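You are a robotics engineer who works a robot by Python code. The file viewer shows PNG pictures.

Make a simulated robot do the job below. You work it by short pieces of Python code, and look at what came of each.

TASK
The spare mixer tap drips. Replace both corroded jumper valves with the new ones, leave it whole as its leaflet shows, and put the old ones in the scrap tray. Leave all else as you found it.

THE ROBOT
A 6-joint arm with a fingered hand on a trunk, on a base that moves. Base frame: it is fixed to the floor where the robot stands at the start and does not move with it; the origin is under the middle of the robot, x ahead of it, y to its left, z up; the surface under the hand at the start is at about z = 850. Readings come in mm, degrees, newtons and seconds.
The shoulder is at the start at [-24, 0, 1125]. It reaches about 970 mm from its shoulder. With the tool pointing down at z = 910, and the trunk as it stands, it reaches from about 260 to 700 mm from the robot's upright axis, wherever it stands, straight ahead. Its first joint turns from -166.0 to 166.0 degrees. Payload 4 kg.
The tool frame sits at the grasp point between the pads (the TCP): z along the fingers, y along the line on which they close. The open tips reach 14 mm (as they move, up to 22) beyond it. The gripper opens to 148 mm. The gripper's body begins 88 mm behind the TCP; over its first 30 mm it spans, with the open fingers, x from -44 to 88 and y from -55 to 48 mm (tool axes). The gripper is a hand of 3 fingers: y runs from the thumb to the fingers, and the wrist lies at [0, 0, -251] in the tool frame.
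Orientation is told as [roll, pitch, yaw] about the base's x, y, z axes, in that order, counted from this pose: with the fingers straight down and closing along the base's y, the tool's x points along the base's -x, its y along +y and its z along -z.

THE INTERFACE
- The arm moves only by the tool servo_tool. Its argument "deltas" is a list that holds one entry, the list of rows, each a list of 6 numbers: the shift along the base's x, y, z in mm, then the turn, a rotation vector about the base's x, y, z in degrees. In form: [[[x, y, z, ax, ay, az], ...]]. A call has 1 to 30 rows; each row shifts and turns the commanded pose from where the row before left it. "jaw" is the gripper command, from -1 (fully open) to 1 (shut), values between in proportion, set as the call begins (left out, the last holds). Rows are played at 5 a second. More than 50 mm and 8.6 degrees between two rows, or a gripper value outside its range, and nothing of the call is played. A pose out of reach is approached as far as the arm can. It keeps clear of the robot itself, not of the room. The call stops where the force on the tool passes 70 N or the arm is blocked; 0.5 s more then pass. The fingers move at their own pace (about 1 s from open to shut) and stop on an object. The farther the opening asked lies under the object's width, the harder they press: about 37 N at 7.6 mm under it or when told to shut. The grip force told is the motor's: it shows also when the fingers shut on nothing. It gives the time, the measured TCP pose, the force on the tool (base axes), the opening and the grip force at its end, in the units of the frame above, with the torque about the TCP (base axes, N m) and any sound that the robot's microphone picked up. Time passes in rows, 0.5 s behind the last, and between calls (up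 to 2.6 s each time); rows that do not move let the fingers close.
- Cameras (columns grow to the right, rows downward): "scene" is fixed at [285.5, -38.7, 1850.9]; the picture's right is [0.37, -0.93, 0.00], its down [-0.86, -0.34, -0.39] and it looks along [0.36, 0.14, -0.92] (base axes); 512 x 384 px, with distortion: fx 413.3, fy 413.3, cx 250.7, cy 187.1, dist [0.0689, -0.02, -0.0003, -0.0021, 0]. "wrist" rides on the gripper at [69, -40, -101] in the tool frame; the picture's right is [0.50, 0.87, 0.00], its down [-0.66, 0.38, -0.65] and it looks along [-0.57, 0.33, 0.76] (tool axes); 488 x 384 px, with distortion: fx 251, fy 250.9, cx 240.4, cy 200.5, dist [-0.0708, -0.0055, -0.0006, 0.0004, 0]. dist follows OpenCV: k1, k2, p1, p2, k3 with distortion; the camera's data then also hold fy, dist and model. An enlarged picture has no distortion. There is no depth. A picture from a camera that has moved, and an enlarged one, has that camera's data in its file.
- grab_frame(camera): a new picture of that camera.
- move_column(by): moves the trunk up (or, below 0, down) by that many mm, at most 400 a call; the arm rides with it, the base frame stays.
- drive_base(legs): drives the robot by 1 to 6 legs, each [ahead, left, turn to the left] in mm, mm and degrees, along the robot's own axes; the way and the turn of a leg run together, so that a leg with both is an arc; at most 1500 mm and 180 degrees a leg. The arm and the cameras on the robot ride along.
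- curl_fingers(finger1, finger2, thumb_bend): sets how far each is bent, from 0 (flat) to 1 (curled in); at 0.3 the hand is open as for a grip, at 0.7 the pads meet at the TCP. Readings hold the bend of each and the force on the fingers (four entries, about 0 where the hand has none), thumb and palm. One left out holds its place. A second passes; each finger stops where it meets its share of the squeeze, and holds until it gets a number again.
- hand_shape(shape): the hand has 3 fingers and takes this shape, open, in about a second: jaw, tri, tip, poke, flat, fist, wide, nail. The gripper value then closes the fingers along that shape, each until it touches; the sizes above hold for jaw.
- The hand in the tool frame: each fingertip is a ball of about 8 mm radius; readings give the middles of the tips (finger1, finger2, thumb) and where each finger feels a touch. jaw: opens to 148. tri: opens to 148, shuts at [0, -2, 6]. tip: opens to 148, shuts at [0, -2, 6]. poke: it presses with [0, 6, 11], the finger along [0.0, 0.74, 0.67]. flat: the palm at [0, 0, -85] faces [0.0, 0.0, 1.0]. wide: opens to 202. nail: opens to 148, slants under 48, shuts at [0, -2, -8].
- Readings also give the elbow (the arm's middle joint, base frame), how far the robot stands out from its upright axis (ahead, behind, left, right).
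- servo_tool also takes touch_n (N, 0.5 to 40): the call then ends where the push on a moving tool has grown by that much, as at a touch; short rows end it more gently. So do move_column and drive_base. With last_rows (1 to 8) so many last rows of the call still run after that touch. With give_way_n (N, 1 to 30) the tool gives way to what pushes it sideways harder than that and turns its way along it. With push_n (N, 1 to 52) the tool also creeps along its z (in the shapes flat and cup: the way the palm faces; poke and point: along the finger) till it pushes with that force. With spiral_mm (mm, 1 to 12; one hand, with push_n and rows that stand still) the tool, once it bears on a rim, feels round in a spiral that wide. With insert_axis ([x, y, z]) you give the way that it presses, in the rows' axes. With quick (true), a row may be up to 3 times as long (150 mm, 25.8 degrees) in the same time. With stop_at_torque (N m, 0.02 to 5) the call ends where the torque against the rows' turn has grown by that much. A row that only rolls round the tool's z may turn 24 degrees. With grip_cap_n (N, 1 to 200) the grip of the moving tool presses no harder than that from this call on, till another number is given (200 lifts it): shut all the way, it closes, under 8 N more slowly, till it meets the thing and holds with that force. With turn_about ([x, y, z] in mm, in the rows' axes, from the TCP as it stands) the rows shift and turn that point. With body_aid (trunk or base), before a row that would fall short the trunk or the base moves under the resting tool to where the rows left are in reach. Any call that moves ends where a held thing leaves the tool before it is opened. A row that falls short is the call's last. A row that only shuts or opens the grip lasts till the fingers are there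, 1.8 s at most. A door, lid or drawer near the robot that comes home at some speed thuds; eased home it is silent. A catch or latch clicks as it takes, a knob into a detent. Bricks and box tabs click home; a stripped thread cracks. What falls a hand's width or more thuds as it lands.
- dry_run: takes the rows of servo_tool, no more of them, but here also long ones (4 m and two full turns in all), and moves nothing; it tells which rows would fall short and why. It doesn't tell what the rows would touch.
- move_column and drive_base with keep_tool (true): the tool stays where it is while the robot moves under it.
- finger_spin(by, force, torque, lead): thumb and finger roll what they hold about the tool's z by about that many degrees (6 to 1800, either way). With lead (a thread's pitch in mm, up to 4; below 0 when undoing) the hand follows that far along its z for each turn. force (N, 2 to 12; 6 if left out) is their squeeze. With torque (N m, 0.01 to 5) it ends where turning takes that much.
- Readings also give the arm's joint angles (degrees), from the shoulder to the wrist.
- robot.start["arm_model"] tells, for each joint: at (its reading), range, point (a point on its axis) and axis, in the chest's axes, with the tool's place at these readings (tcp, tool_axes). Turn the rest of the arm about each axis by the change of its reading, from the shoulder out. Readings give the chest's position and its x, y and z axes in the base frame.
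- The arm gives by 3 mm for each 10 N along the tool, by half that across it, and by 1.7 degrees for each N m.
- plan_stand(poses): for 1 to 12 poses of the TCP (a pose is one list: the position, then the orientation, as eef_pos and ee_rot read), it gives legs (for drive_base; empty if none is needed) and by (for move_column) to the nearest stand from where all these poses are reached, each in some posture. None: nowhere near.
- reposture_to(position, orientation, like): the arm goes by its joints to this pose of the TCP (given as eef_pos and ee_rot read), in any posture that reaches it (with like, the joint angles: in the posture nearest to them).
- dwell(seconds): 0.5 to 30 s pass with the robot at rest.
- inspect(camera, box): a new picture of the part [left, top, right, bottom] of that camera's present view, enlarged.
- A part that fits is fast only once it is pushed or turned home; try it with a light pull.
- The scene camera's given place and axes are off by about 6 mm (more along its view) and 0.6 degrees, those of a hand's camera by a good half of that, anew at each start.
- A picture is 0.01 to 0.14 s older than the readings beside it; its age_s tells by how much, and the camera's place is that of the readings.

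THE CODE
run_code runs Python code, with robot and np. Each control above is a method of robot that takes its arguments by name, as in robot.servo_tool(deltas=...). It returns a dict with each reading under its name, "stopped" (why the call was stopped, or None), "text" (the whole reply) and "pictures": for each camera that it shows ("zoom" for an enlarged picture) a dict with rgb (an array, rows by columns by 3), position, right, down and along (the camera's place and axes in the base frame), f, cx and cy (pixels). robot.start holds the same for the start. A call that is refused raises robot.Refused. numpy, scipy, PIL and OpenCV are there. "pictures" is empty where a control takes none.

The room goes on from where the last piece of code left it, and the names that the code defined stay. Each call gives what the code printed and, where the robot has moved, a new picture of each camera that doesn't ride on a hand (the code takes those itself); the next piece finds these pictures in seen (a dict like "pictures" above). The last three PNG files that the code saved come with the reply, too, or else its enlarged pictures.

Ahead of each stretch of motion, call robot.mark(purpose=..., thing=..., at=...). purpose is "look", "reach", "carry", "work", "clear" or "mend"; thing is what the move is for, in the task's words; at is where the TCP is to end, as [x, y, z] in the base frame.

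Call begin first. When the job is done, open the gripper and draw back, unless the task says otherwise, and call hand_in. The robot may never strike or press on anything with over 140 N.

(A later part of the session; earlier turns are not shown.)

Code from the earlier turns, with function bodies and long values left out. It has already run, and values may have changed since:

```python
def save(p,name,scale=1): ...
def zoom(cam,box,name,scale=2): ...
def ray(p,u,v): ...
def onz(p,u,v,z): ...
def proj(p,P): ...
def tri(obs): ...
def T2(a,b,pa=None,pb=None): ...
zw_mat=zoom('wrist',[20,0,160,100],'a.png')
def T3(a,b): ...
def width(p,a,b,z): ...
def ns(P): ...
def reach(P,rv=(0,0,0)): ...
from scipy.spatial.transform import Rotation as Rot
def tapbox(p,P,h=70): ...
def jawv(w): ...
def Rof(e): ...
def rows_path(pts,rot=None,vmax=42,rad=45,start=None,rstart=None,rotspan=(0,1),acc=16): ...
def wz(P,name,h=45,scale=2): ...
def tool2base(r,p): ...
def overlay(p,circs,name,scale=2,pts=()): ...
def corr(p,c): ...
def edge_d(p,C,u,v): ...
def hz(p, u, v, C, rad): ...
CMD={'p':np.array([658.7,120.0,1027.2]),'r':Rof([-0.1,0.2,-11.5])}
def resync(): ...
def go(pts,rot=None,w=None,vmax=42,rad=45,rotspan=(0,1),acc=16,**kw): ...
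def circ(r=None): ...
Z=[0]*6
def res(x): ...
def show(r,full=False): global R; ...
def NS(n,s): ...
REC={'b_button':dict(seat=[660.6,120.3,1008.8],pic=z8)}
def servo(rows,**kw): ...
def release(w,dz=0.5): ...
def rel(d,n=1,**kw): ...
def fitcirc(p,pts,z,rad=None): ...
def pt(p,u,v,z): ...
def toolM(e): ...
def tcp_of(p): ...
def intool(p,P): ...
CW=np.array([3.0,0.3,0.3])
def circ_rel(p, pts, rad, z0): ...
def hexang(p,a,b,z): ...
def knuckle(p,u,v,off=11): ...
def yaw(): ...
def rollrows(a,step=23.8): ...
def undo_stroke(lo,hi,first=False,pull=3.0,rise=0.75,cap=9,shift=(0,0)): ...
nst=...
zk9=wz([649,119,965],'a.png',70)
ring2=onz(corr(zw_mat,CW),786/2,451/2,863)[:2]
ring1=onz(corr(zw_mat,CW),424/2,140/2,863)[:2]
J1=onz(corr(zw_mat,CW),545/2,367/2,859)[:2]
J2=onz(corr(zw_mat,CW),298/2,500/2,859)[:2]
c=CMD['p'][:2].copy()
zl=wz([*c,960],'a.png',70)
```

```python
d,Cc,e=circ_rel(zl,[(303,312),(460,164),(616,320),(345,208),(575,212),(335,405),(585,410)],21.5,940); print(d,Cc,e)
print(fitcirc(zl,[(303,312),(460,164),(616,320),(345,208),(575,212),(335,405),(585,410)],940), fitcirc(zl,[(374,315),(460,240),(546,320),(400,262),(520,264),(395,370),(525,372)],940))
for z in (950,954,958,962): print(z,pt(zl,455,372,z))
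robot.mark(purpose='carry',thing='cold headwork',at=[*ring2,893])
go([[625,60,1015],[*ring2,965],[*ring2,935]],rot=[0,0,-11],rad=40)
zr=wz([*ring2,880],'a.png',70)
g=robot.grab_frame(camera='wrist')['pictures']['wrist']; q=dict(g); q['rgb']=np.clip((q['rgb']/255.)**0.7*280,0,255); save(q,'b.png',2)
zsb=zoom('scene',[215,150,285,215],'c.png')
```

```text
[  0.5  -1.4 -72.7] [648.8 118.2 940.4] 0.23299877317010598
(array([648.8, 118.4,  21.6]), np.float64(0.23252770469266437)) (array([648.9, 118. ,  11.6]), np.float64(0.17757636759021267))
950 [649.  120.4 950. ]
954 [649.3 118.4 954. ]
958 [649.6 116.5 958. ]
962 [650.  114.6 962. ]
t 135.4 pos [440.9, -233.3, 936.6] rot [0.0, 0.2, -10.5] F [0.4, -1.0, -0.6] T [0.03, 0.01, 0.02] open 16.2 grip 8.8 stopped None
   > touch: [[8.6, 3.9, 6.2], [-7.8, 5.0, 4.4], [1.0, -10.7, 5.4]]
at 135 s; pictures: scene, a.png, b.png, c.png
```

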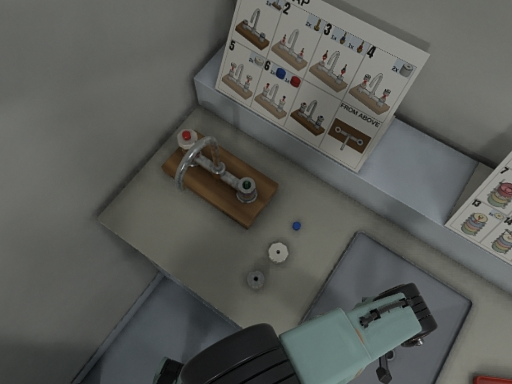

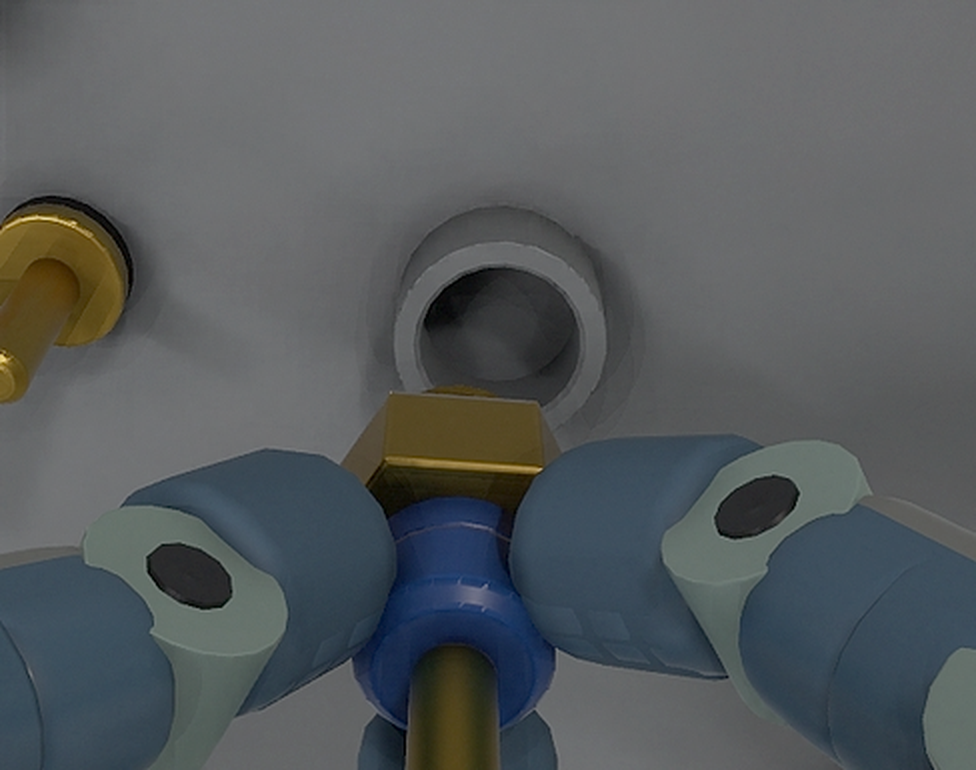

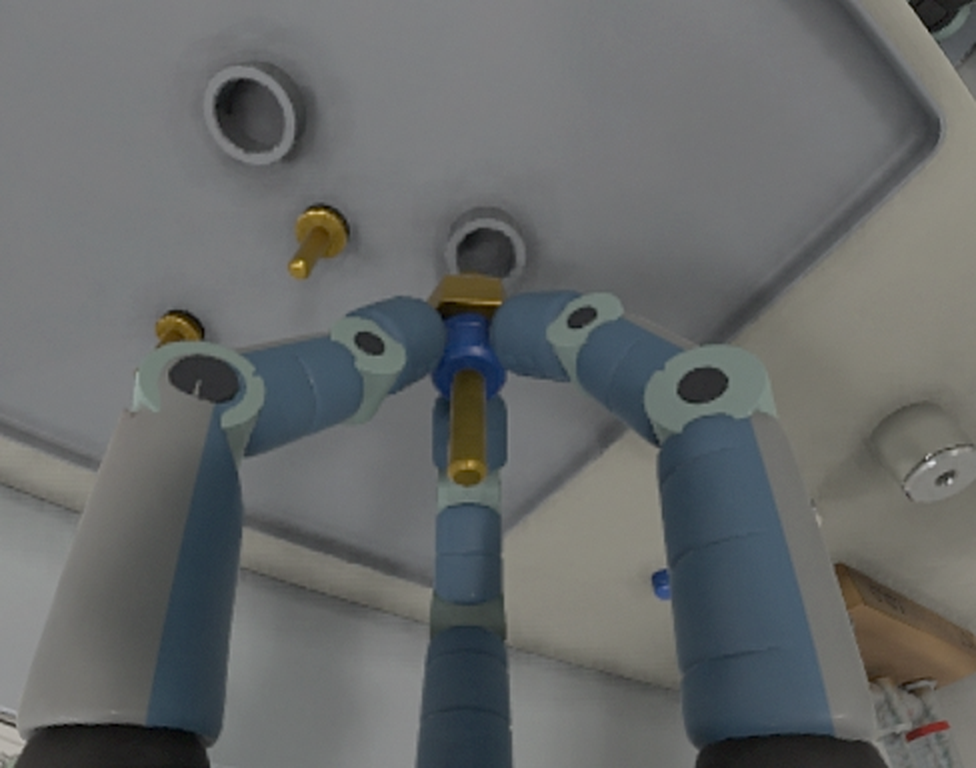

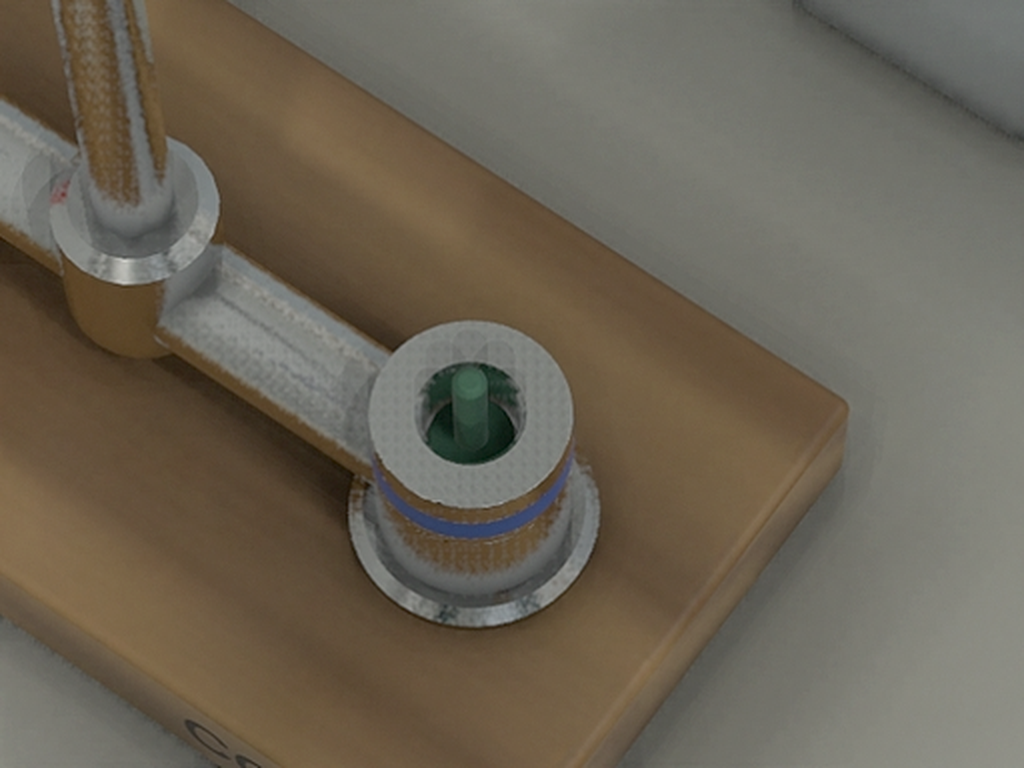

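```python
rp=[(394,335),(500,241),(607,340),(420,275),(585,280),(405,385),(590,390)]
for z in (860,863,866): print(z,fitcirc(zr,rp,z),fitcirc(zr,[(416,338),(500,267),(582,340),(440,290),(560,290),(430,380),(568,382)],z))
t,M=tcp_of(zr); print('tcp',t,CMD['p'],'ring foot',hz(zr,500,206,fitcirc(zr,rp,863)[0],14.4))
print('ring2',tri([(corr(zr,CW),499/2,340/2),(corr(zw_mat,CW),786/2,451/2)]))
print('ring1',tri([(corr(g,CW),250/2,113/2),(corr(zw_mat,CW),424/2,140/2)]))
print('J1 top',tri([(corr(g,CW),298/2,269/2),(corr(zw_mat,CW),482/2,381/2)]),'disc',tri([(corr(zr,CW),52/2,280/2),(corr(zw_mat,CW),540/2,368/2)]))
# held headwork: axis from the hexagon's near edge, collar and spindle, in the tool frame
for nm,p in (('seat',zk9),('now',zr)):
    print(nm,p['f'],p['cx'],p['cy'])
print('zl bore in tool',intool(zl,[648.85,118.2,940.4]),'hex edge',intool(zr,pt(zr,386,458,t[2]-16.5)),intool(zr,pt(zr,541,467,t[2]-16.5)))
```

```text
860 (array([ 441. , -227.6,   14.6]), np.float64(0.1854949925200451)) (array([ 441. , -227.7,   11.2]), np.float64(0.3071722054331971))
863 (array([ 439.7, -228.1,   14.4]), np.float64(0.18230352563646868)) (array([ 439.7, -228.2,   11.1]), np.float64(0.301887265341362))
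866 (array([ 438.4, -228.6,   14.1]), np.float64(0.17911205876621672)) (array([ 438.4, -228.7,   10.9]), np.float64(0.2966023251898591))
tcp [ 441.5 -232.8  933.2] [ 439.8 -232.3  935. ] ring foot 850.7
ring2 (array([ 436.3, -229.9,  871.2]), [0.7, 0.7])
ring1 (array([ 415. , -309.9,  876.1]), [1.0, 1.0])
J1 top (array([ 450.3, -287. ,  892.3]), [0.7, 0.7]) disc (array([ 450.2, -286.6,  866.2]), [0.9, 0.9])
seat 677.8 249.4 271.8
now 666.7 242.5 364.2
zl bore in tool [ 1.2 -1.2 72.8] hex edge [  7.8 -12.4  16.5] [14.7  1.4 16.5]
at 135 s; pictures: none, as the robot has not moved
```

```python
c=CMD['p']+[-2.0,4.5,0]
go([[c[0],c[1],921],[c[0],c[1],908]],vmax=14,rad=8)
zr2=wz([*c[:2],880],'a.png',50)
```

```text
t 136.4 pos [437.8, -225.9, 908.1] rot [0.0, 0.2, -10.4] F [0.3, -0.1, -1.1] T [-0.04, 0.0, -0.03] open 15.9 grip 9.4 stopped None
   > touch: [[9.1, 4.1, 6.1], [-7.5, 4.9, 5.1], [1.0, -10.4, 5.5]]
at 136 s; pictures: scene, a.png
```

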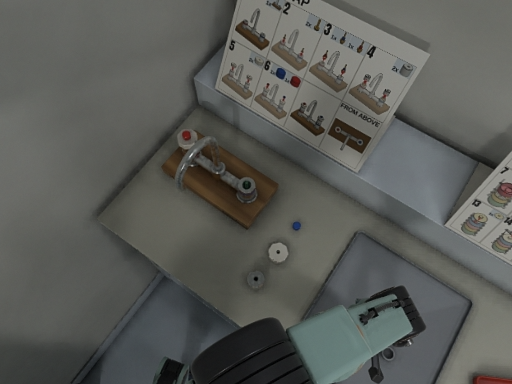

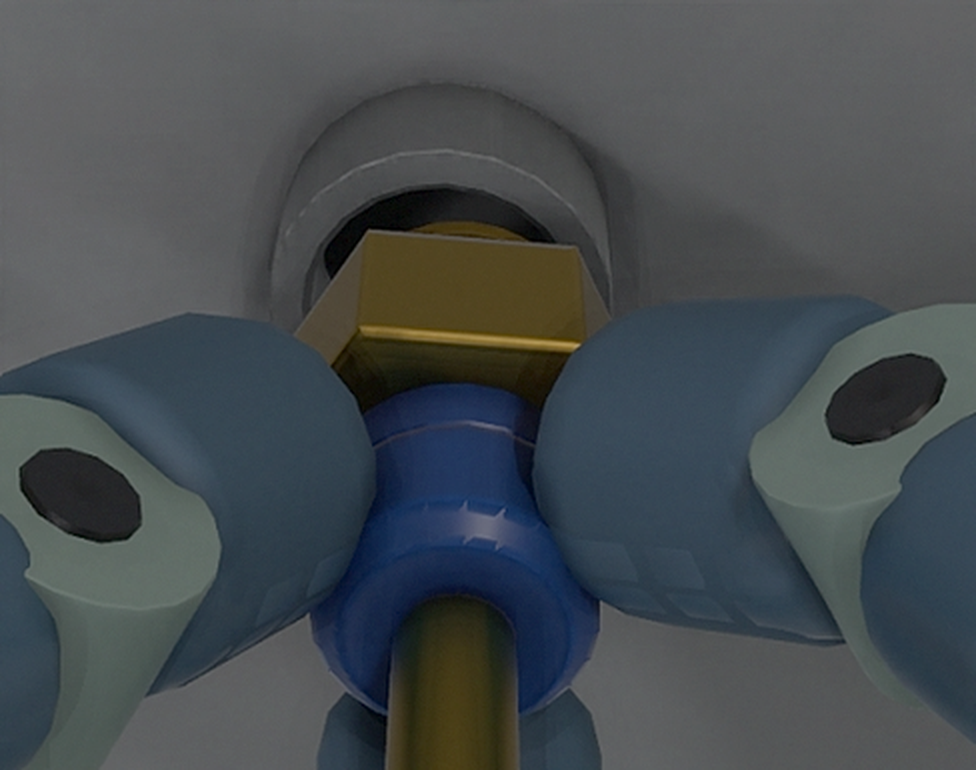

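```python
t,M=tcp_of(zr2)
dd,Cc,e=circ_rel(zr2,[(441,150),(330,195),(275,290),(545,188),(605,270)],14.3,864); print(dd,e)
for dz in (36,38,40): print(dz,fitcirc(zr2,[(410,232),(465,222),(525,240)],t[2]-dz,9.5)[0]-t[:2])
print(fitcirc(zr2,[(441,150),(330,195),(275,290),(545,188),(605,270)],t[2]-43,14.3)[0]-t[:2])
```

```text
[  1.9  -1.5 -44.7] 0.28639732944792584
36 [-1.6 -0.9]
38 [-0.6 -0.6]
40 [ 0.3 -0.3]
[ 1.2 -1.7]
at 136 s; pictures: none, as the robot has not moved
```

```python
servo([[1.6,-1.3,-2,0,0,0]]+[[0,0,-3,0,0,0]]*7,touch_n=2.5); circ()
zr3=wz([*c[:2],880],'a.png',60)
```

```text
t 138.2 pos [439.8, -228.8, 897.2] rot [0.0, 0.2, -10.4] F [-0.1, 0.2, 0.4] T [-0.01, 0.02, -0.01] open 15.8 grip 8.7 stopped stopped in row 6: the force on the tool changed by as much as was asked; the commanded pose now lies on the row's line, as far along as the tool got
   > touch: [[7.9, 4.1, 5.6], [-8.0, 4.8, 4.9], [0.9, -9.3, 4.9]]
   > stopped in row 6: the force on the tool changed by as much as was asked; the commanded pose now lies on the row's line, as far along as the tool got
   tips [[13.6, 6.8, 5.6], [-12.8, 7.3, 4.7], [0.8, -15.0, 4.6]] bend [0.66, 0.67, 0.65] ff [8.6, 7.2, 0.0, 0.0, 8.1, 0.0] centre(tool) [ 0.3 -0. ] dia 14.0 centre(base) [ 439.5 -228.8  892.2]
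at 138 s; pictures: scene, a.png
```

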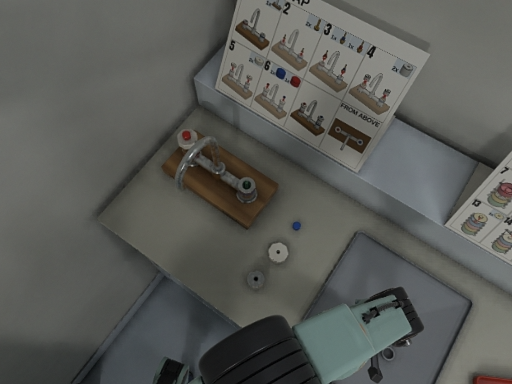

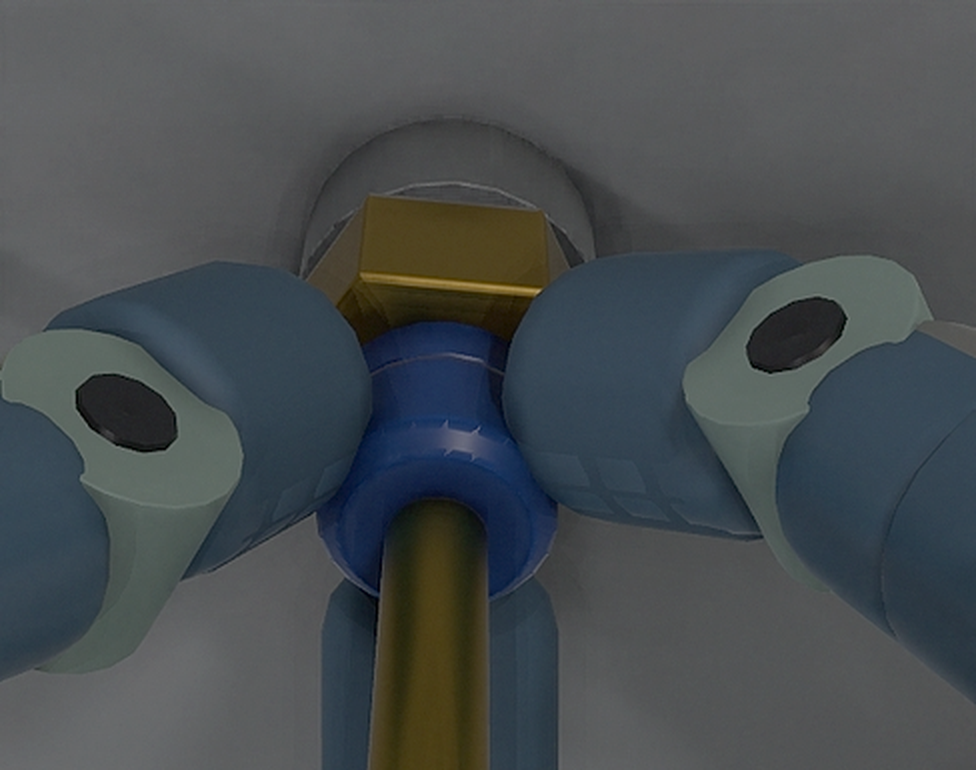

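```python
REC['b_head']['park']=CMD['p'].copy(); print(CMD['p'])
robot.mark(purpose='clear',thing='cold headwork',at=[*CMD['p'][:2],960])
release(32,0)
REC['b_head']['parkpic']=wz([*CMD['p'][:2],890],'a.png',60)
BAX=np.array([648.3,117.6])
robot.mark(purpose='reach',thing='old cold jumper valve',at=[*BAX,955.5])
go([[*CMD['p'][:2],1000],[*BAX,1005],[*BAX,975]],rot=[0,0,-11],rad=35); circ()
zj=wz([*BAX,950],'b.png',60)
```

```text
[ 439.4 -229.1  897.1]
t 139.2 pos [439.8, -228.8, 897.2] rot [0.0, 0.2, -10.4] F [-0.2, 0.3, -0.6] T [0.02, 0.04, 0.0] open 32.9 grip 0.0 stopped None
   > mean force: [0.04, -0.06, 0.34]
t 142.6 pos [649.0, 119.8, 973.8] rot [-0.2, 0.0, -10.3] F [0.3, 0.5, -0.6] T [0.02, 0.0, 0.03] open 32.9 grip 0.0 stopped None
   tips [[21.0, 12.5, 6.4], [-21.2, 12.1, 5.7], [0.3, -24.4, 5.8]] bend [0.61, 0.61, 0.61] ff [0.0, 0.0, 0.0, 0.1, 0.0, 0.0] centre(tool) [0. 0.] dia 32.8 centre(base) [649.  119.8 967.8]
at 143 s; pictures: scene, a.png, b.png
```

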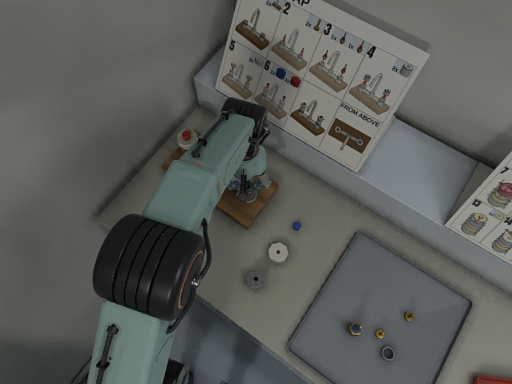

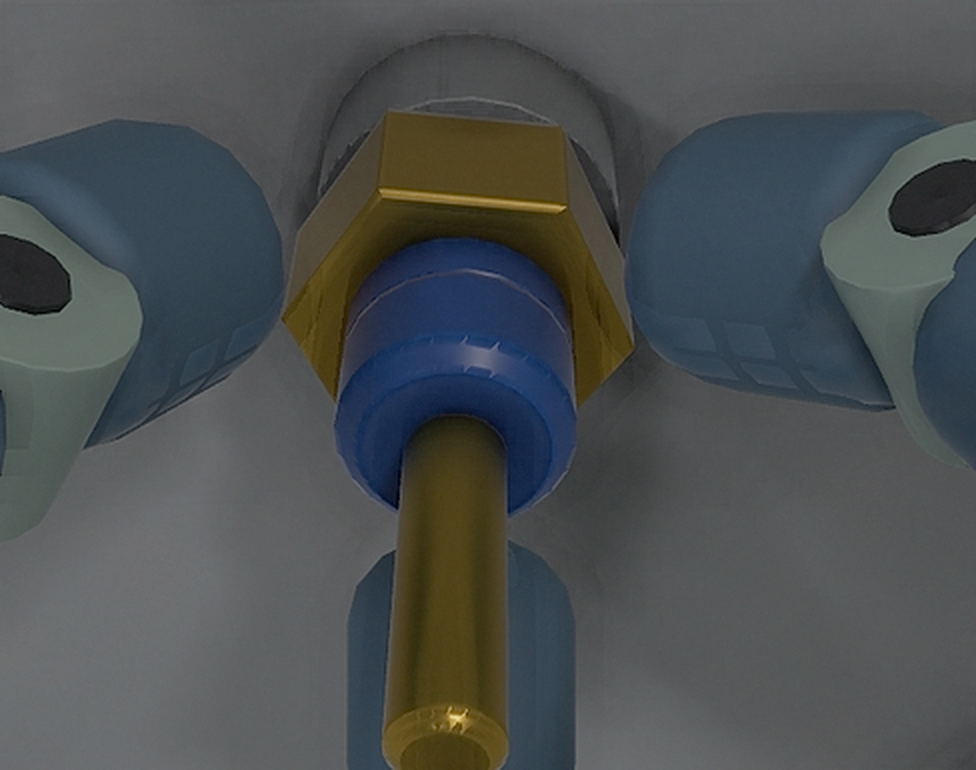

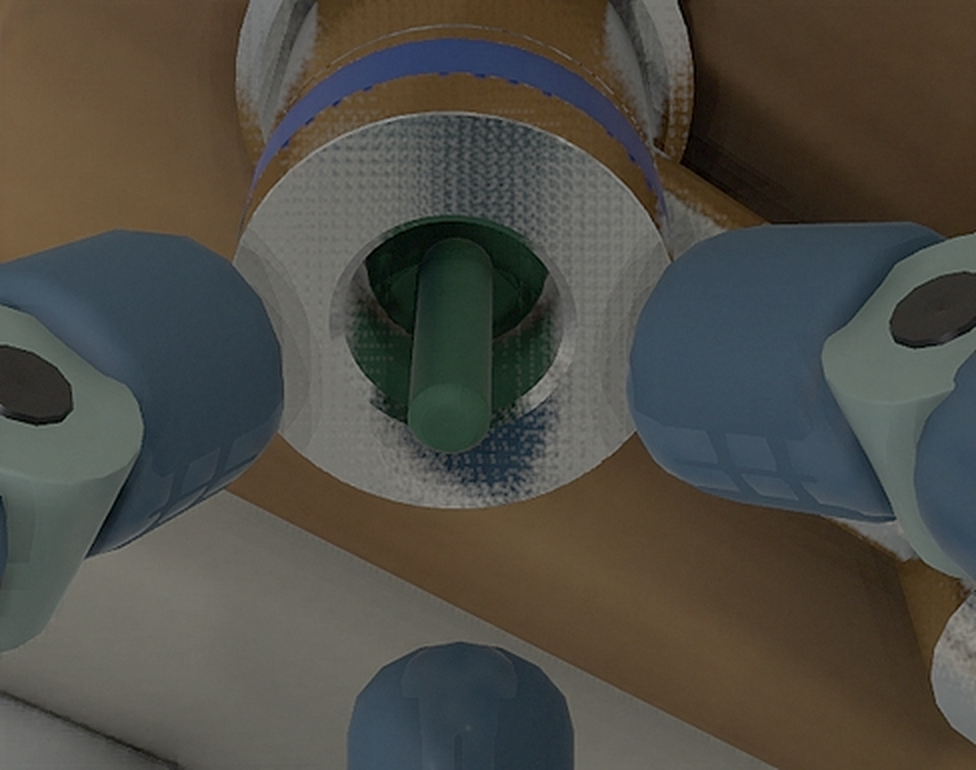

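```python
d,Cc,e=circ_rel(zj,[(455,112),(300,168),(240,245),(610,168),(668,250),(460,508),(320,470),(600,468)],21.5,940); print(d,Cc,e)
t,M=tcp_of(zj)
for dz in (13,14,15,16): print(dz,pt(zj,449,428,Cc[2]+dz)-Cc)
if np.hypot(*d[:2])<3:
    go([CMD['p']+[d[0],d[1],d[2]+15.6]],vmax=10)
    servo([Z,Z,Z],jaw=1,grip_cap_n=7); circ()
    REC['b_jump']=dict(cmd=CMD['p'].copy(),r=R,pic=wz([*BAX,950],'a.png',50)); print(CMD['p'])
```

```text
[ -0.8  -1.4 -31.8] [647.7 116.9 940.5] 0.28985877402114824
13 [ 2.5  0.5 13. ]
14 [ 1.8  0.3 14. ]
15 [ 1.2  0.1 15. ]
16 [ 0.6 -0.1 16. ]
t 143.4 pos [647.6, 116.6, 956.8] rot [-0.2, -0.1, -10.3] F [-0.3, -0.1, 0.0] T [-0.03, 0.02, -0.01] open 32.9 grip 0.1 stopped None
t 145.3 pos [647.5, 116.8, 956.9] rot [-0.2, -0.1, -10.3] F [-0.9, -0.6, 0.0] T [0.0, 0.03, 0.0] open 4.3 grip 4.7 stopped None
   > mean force: [-0.08, 0.17, 0.21]
   > touch: [[0.7, 0.6, 6.3], [-5.2, 1.4, 6.8], [-2.3, -5.8, 4.6]]
   tips [[6.1, 3.3, 6.8], [-8.5, 4.7, 6.0], [-0.3, -11.2, 4.7]] bend [0.7, 0.69, 0.68] ff [5.1, 5.2, 0.1, 0.0, 4.1, 0.0] centre(tool) [-1.8 -1.9] dia 2.8 centre(base) [648.9 114.6 951.1]
[647.5 116.2 958.8]
at 145 s; pictures: scene, a.png
```

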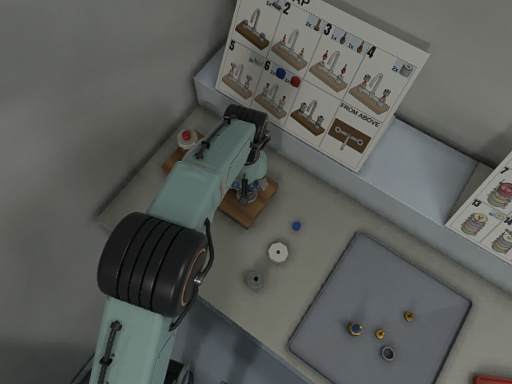

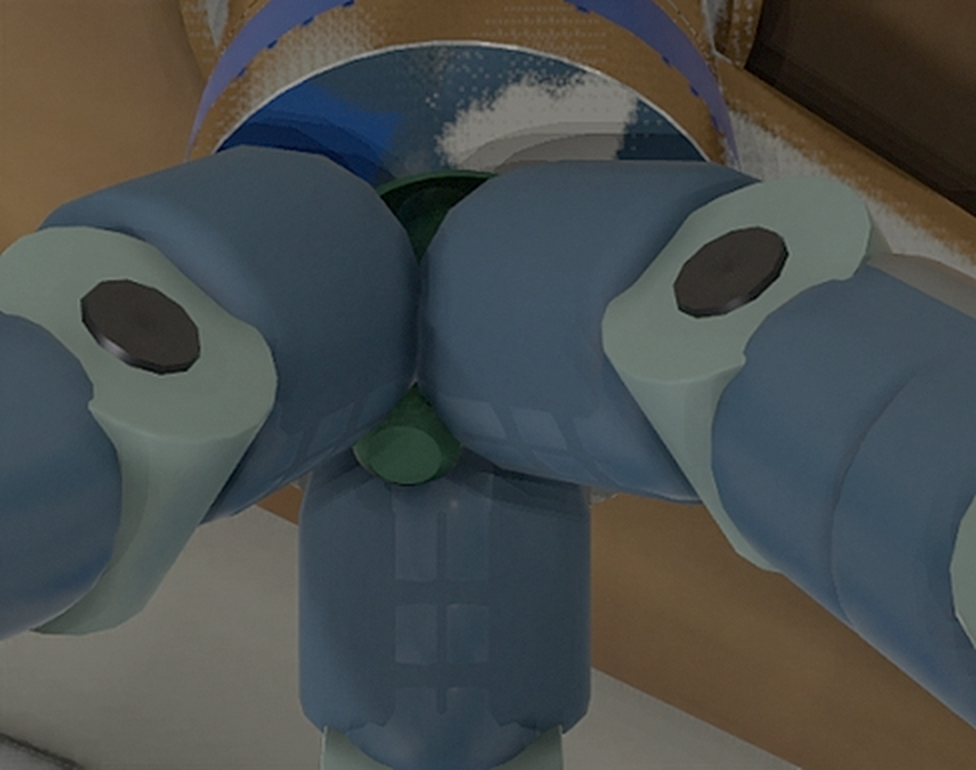

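```python
print(robot.dry_run(deltas=[[[*(np.array([400,-470,985])-CMD['p']),0,0,-60]]])['text'][:200])
robot.mark(purpose='carry',thing='old cold jumper valve to the scrap tray',at=[390,-545,900])
c=CMD['p'][:2].copy()
go([[*c,1000]],vmax=14,acc=6); circ()
if R['finger_force']>2 and R['opening']>2:
    zl2=wz([*c,950],'c.png',60)
    go([[620,50,1015],[470,-240,1020],[400,-470,985]],rot=[0,0,-71],rad=80,vmax=48); circ()
    g=robot.grab_frame(camera='wrist')['pictures']['wrist']; q=dict(g); q['rgb']=np.clip((q['rgb']/255.)**0.7*280,0,255); save(q,'a.png',2)
    zt=wz([390,-560,860],'b.png',110)
```

```text
every row is in reach
fingertips at the last pose, as now bent (base frame): [[401.0, -463.0, 978.0], [408.0, -476.0, 978.0], [390.0, -473.0, 979.0]]
t 146.9 pos [647.6, 117.4, 998.7] rot [-0.2, -0.1, -10.3] F [-0.2, -0.4, -0.2] T [0.0, 0.01, 0.03] open 4.4 grip 4.9 stopped None
   > touch: [[1.1, 1.6, 5.7], [-5.3, 1.8, 6.3], [-1.6, -4.5, 5.5]]
   tips [[6.1, 3.3, 6.8], [-8.5, 4.7, 6.0], [-0.3, -11.2, 4.7]] bend [0.7, 0.69, 0.68] ff [4.4, 4.9, 0.0, 0.1, 3.9, 0.1] centre(tool) [-1.8 -1.9] dia 2.8 centre(base) [649.  115.2 992.9]
t 150.7 pos [400.8, -469.1, 983.1] rot [0.2, -0.2, -70.6] F [0.8, -0.2, 0.4] T [-0.01, 0.0, 0.02] open 4.8 grip 7.3 stopped None
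   > touch: [[-0.2, 1.5, 6.2], [-4.2, 1.5, 5.5], [-1.6, -4.9, 5.8]]
   tips [[5.5, 3.4, 5.1], [-8.5, 4.7, 6.0], [0.6, -9.9, 5.2]] bend [0.71, 0.69, 0.68] ff [5.0, 6.7, 0.0, 0.0, 5.6, 0.0] centre(tool) [-2.  -1.4] dia 1.8 centre(base) [ 400.2 -471.5  977.7]
at 151 s; pictures: scene, c.png, a.png, b.png
```

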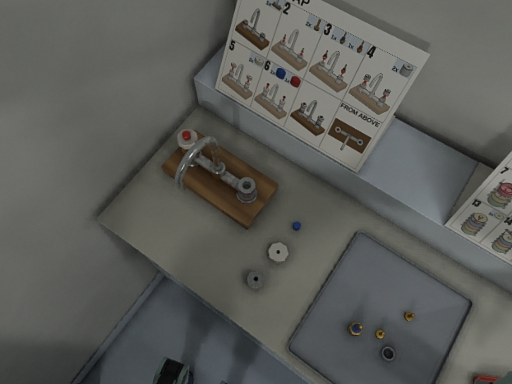

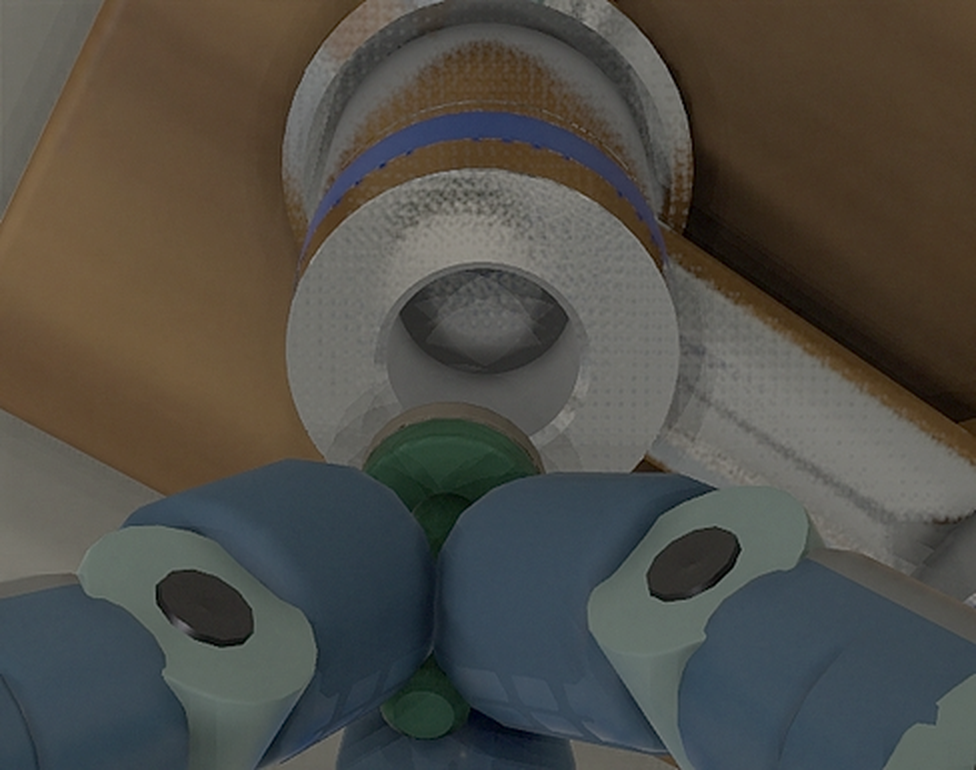

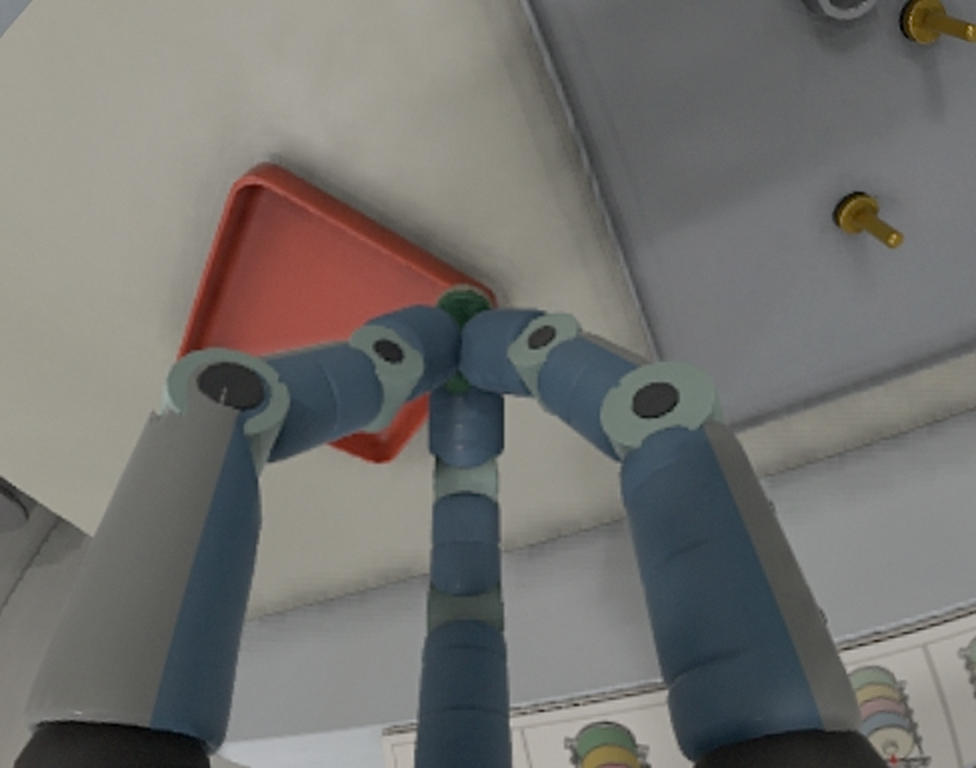

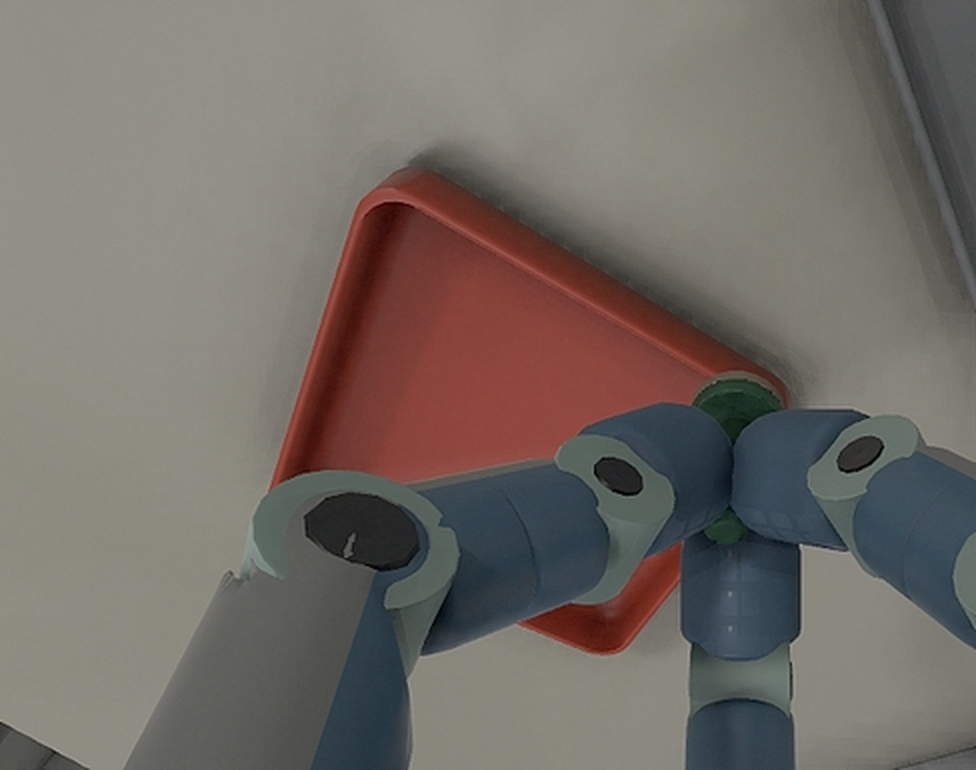

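```python
for n,(u,v) in dict(a=(372,190),b=(795,400),c=(612,660),d=(275,480)).items(): print(n,pt(zt,u,v,868))
print('foot',pt(zt,415,165,851))
print('J2 top',tri([(corr(g,CW),895/2,239/2),(corr(zw_mat,CW),223/2,523/2)]),'disc',tri([(corr(g,CW),857/2,215/2),(corr(zw_mat,CW),296/2,500/2)]), pt(g,857,215,860))
def lean(az,deg,psi):
    ax=np.array([np.sin(np.radians(az)),-np.cos(np.radians(az)),0]); return (Rot.from_rotvec(ax*deg,degrees=True)*Rof([0,0,psi])).as_euler('xyz',degrees=True)
def test(P,e):
    rv=(Rof(e)*CMD['r'].inv()).as_rotvec(degrees=True)
    return robot.dry_run(deltas=[[[*(np.array(P)-CMD['p']),*rv]]])['text'].split('\n')[0][:110]
print(toolM(lean(-63,10,-71))[:,2]*100)
for P in ([385,-535,892],[385,-548,892],[365,-545,892]):
    for a in (0,5,10): print(P,a,test(P,lean(-63,a,-71)))
```

```text
a [ 324.9 -531.8  868. ]
b [ 443.  -488.1  868. ]
c [ 487.7 -620.4  868. ]
d [ 353.9 -638.2  868. ]
foot [ 327.6 -526.5  851. ]
J2 top (array([ 510.5, -336.1,  895.8]), [0.9, 0.9]) disc (array([ 511.1, -336.5,  867.8]), [0.6, 0.6]) [ 516.5 -333.6  860. ]
[  7.9 -15.5 -98.5]
[385, -535, 892] 0 every row is in reach
[385, -535, 892] 5 every row is in reach
[385, -535, 892] 10 every row is in reach
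[385, -548, 892] 0 every row is in reach
[385, -548, 892] 5 every row is in reach
[385, -548, 892] 10 every row is in reach
[365, -545, 892] 0 every row is in reach
[365, -545, 892] 5 every row is in reach
[365, -545, 892] 10 every row is in reach
at 151 s; pictures: scene
```

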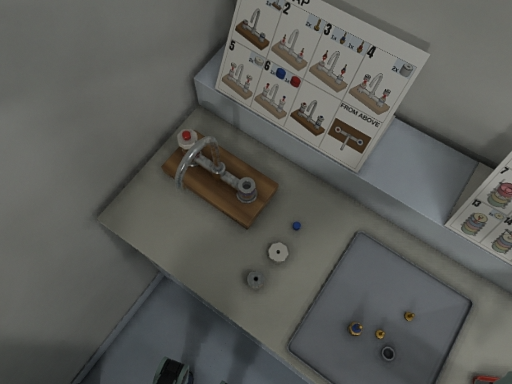

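```python
pt1=[378,-550]
print(test([*pt1,885],[0,0,-71]),test([*pt1,930],[0,0,-71]))
robot.mark(purpose='carry',thing='old cold jumper valve to the scrap tray',at=[*pt1,888])
go([[*pt1,935],[*pt1,897]],rot=[0,0,-71],rad=25); print(R['joint angles'],R['chest position'])
servo([[0,0,-3,0,0,0]]*6,touch_n=1.5); circ()
za=wz([*pt1,870],'a.png',80)
```

```text
every row is in reach every row is in reach
t 152.4 pos [378.4, -549.7, 896.8] rot [0.2, -0.3, -70.6] F [-0.7, 0.6, 0.6] T [-0.03, 0.0, 0.01] open 4.8 grip 7.2 stopped None
   > touch: [[0.0, 1.3, 6.2], [-5.3, 1.0, 6.6], [-1.8, -4.4, 4.8]]
[64.2, 69.0, 0.0, 33.1, 7.2, 74.4, -85.5] [34.6, 90.6, 1130.2]
t 153.7 pos [376.9, -548.6, 890.5] rot [0.2, -0.3, -70.6] F [-0.9, -0.6, 1.0] T [0.0, 0.0, 0.0] open 5.4 grip 7.5 stopped stopped in row 4: the force on the tool changed by as much as was asked; the commanded pose now lies on the row's line, as far along as the tool got
   > touch: [[-0.1, 0.8, 7.0], [-5.9, 1.1, 6.9], [-2.2, -4.4, 5.0]]
   > stopped in row 4: the force on the tool changed by as much as was asked; the commanded pose now lies on the row's line, as far along as the tool got
   tips [[5.7, 3.4, 5.8], [-9.0, 5.2, 5.7], [0.6, -9.9, 5.2]] bend [0.71, 0.69, 0.68] ff [4.6, 7.5, 0.0, 0.0, 6.5, 0.0] centre(tool) [-2.3 -1.2] dia 2.4 centre(base) [ 376.6 -551.2  884.9]
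at 154 s; pictures: scene, a.png
```

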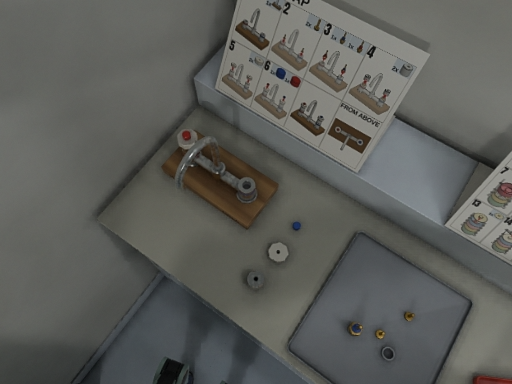

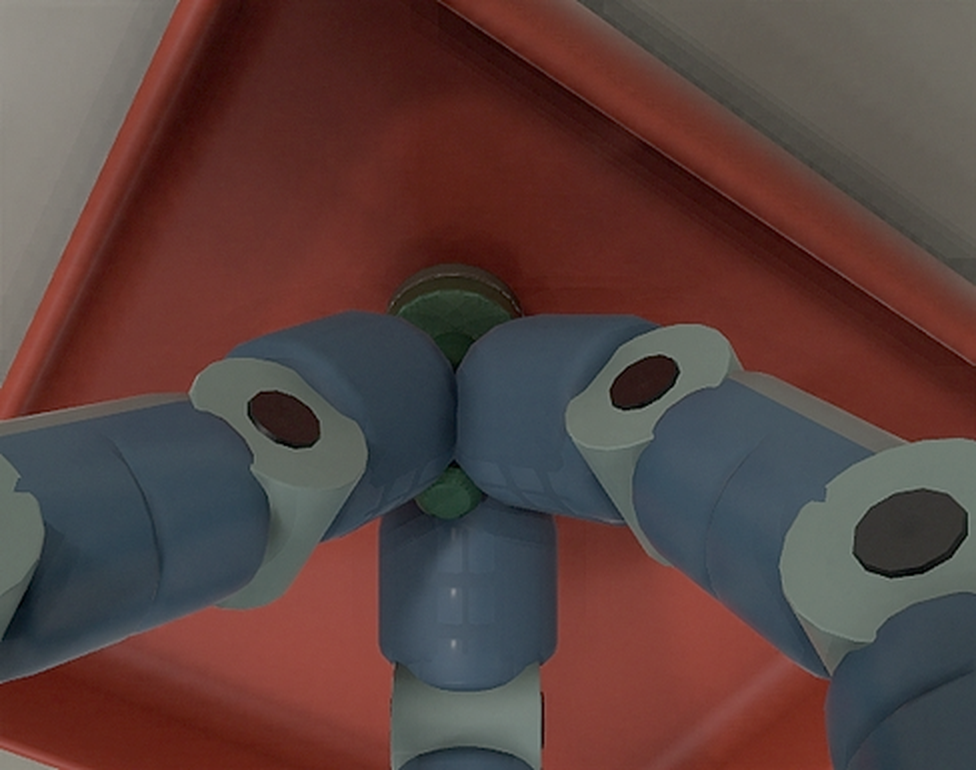

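```python
print(CMD['p'])
robot.mark(purpose='clear',thing='old cold jumper valve',at=[*pt1,925])
release(28,0)
za=wz([*pt1,870],'a.png',80)
J2=np.array([515.5,-335.5])
robot.mark(purpose='reach',thing='new jumper valve',at=[*J2,890])
go([[*pt1,945],[*J2,945],[*J2,912]],rot=[0,0,-11],rad=30); circ()
zn=wz([*J2,875],'b.png',50)
```

```text
[ 378.  -550.   890.5]
t 154.8 pos [376.9, -548.7, 890.3] rot [0.2, -0.3, -70.6] F [0.1, -0.5, -0.4] T [-0.03, 0.02, -0.02] open 29.3 grip 0.0 stopped None
   > mean force: [0.29, 0.06, 0.44]
t 157.5 pos [517.4, -335.5, 912.4] rot [-0.2, 0.0, -10.8] F [0.0, -0.7, -0.3] T [0.0, -0.02, 0.0] open 29.0 grip 0.0 stopped None
   tips [[18.8, 11.6, 6.3], [-19.4, 11.1, 5.0], [0.0, -22.5, 5.7]] bend [0.62, 0.62, 0.62] ff [0.1, 0.1, 0.0, 0.1, 0.1, 0.0] centre(tool) [-0.1 -0.2] dia 28.6 centre(base) [ 517.5 -335.7  906.7]
at 157 s; pictures: scene, a.png, b.png
```

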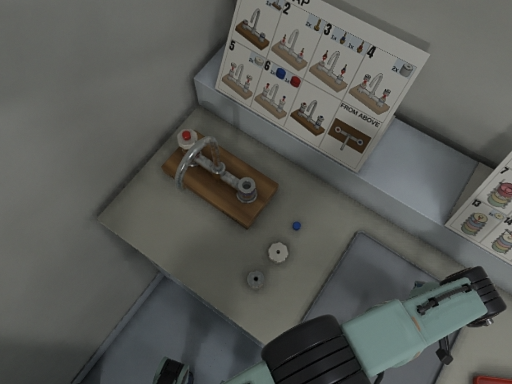

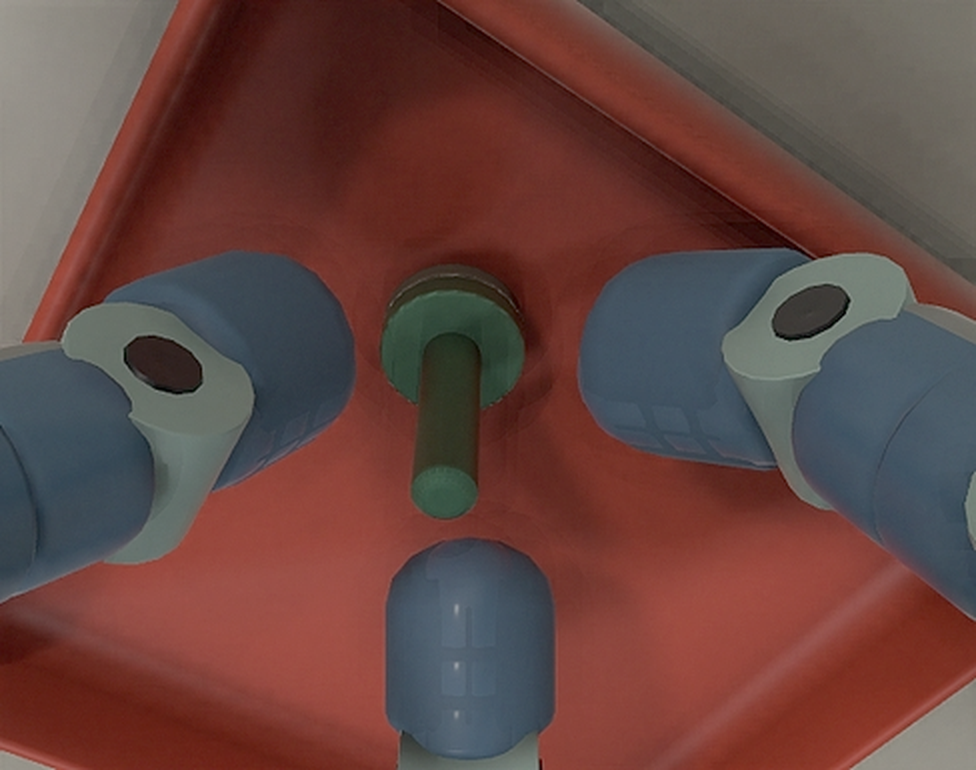

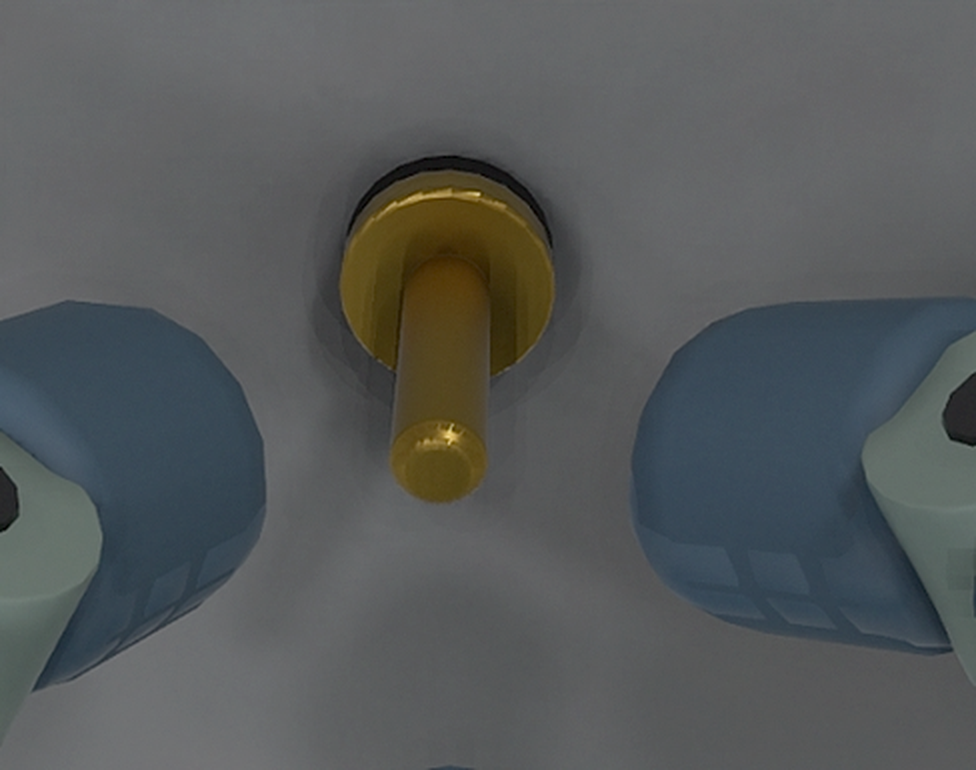

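```python
t,M=tcp_of(za)
dp=[(381,350),(453,288),(525,352),(400,308),(508,310),(400,392),(505,393)]
for dz in (26,28,30,32):
    c,e=fitcirc(za,dp,t[2]-dz); print('old disc',dz,intool(za,[*c[:2],t[2]-dz]),round(c[2],2),'top',intool(za,pt(za,444,495,t[2]-dz+28)))
t,M=tcp_of(zn); print(t,CMD['p'])
dp=[(341,285),(447,189),(555,287),(372,218),(525,220),(372,355),(525,355)]
for dz in (48,50,52,54):
    c,e=fitcirc(zn,dp,t[2]-dz); print('new disc',dz,c[:2]-t[:2],round(c[2],2),'top',pt(zn,439,470,t[2]-dz+28)-t)
```

```text
old disc 26 [-1.8 -2.  26. ] 9.11 top [-2.2 -1.9 -2. ]
old disc 28 [-2.9 -1.4 28. ] 9.25 top [-3.7 -1.2  0. ]
old disc 30 [-4.  -0.9 30. ] 9.4 top [-5.2 -0.5  2. ]
old disc 32 [-5.2 -0.3 32. ] 9.54 top [-6.6  0.2  4. ]
[ 516.5 -334.8  910.4] [ 515.5 -335.5  912. ]
new disc 48 [-2.8 -2.2] 9.11 top [ -2.4  -2.1 -20. ]
new disc 50 [-1.8 -1.9] 9.23 top [ -1.2  -1.8 -22. ]
new disc 52 [-0.8 -1.7] 9.36 top [  0.   -1.5 -24. ]
new disc 54 [ 0.2 -1.4] 9.48 top [  1.2  -1.1 -26. ]
at 157 s; pictures: none, as the robot has not moved
```

```python
go([CMD['p']+[-3.0,-1.3,-9],CMD['p']+[-3.0,-1.3,-21]],vmax=12,rad=4)
zn1=wz([*J2,885],'a.png',50)
servo([Z,Z,Z],jaw=1,grip_cap_n=6); circ()
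zn2=wz([*J2,885],'b.png',50)
```

```text
t 158.3 pos [512.7, -335.6, 889.7] rot [-0.2, 0.0, -10.8] F [0.6, 0.7, -0.1] T [0.03, 0.02, -0.01] open 29.0 grip 0.0 stopped None
t 160.3 pos [512.8, -335.6, 889.9] rot [-0.2, -0.1, -10.9] F [-0.1, -0.2, -0.6] T [-0.02, -0.01, 0.0] open 1.6 grip 5.8 stopped None
   > mean force: [-0.13, -0.18, 0.3]
   > touch: [[3.3, 3.6, 5.4], [-4.3, 2.6, 6.7], [0.2, -2.4, 6.3]]
   tips [[7.3, 5.2, 6.0], [-9.7, 4.9, 6.2], [0.2, -8.0, 6.0]] bend [0.69, 0.69, 0.7] ff [5.5, 5.8, 0.0, 0.0, 5.4, 0.0] centre(tool) [-1.1  1.2] dia 2.6 centre(base) [ 514.2 -334.6  883.8]
at 160 s; pictures: scene, a.png, b.png
```

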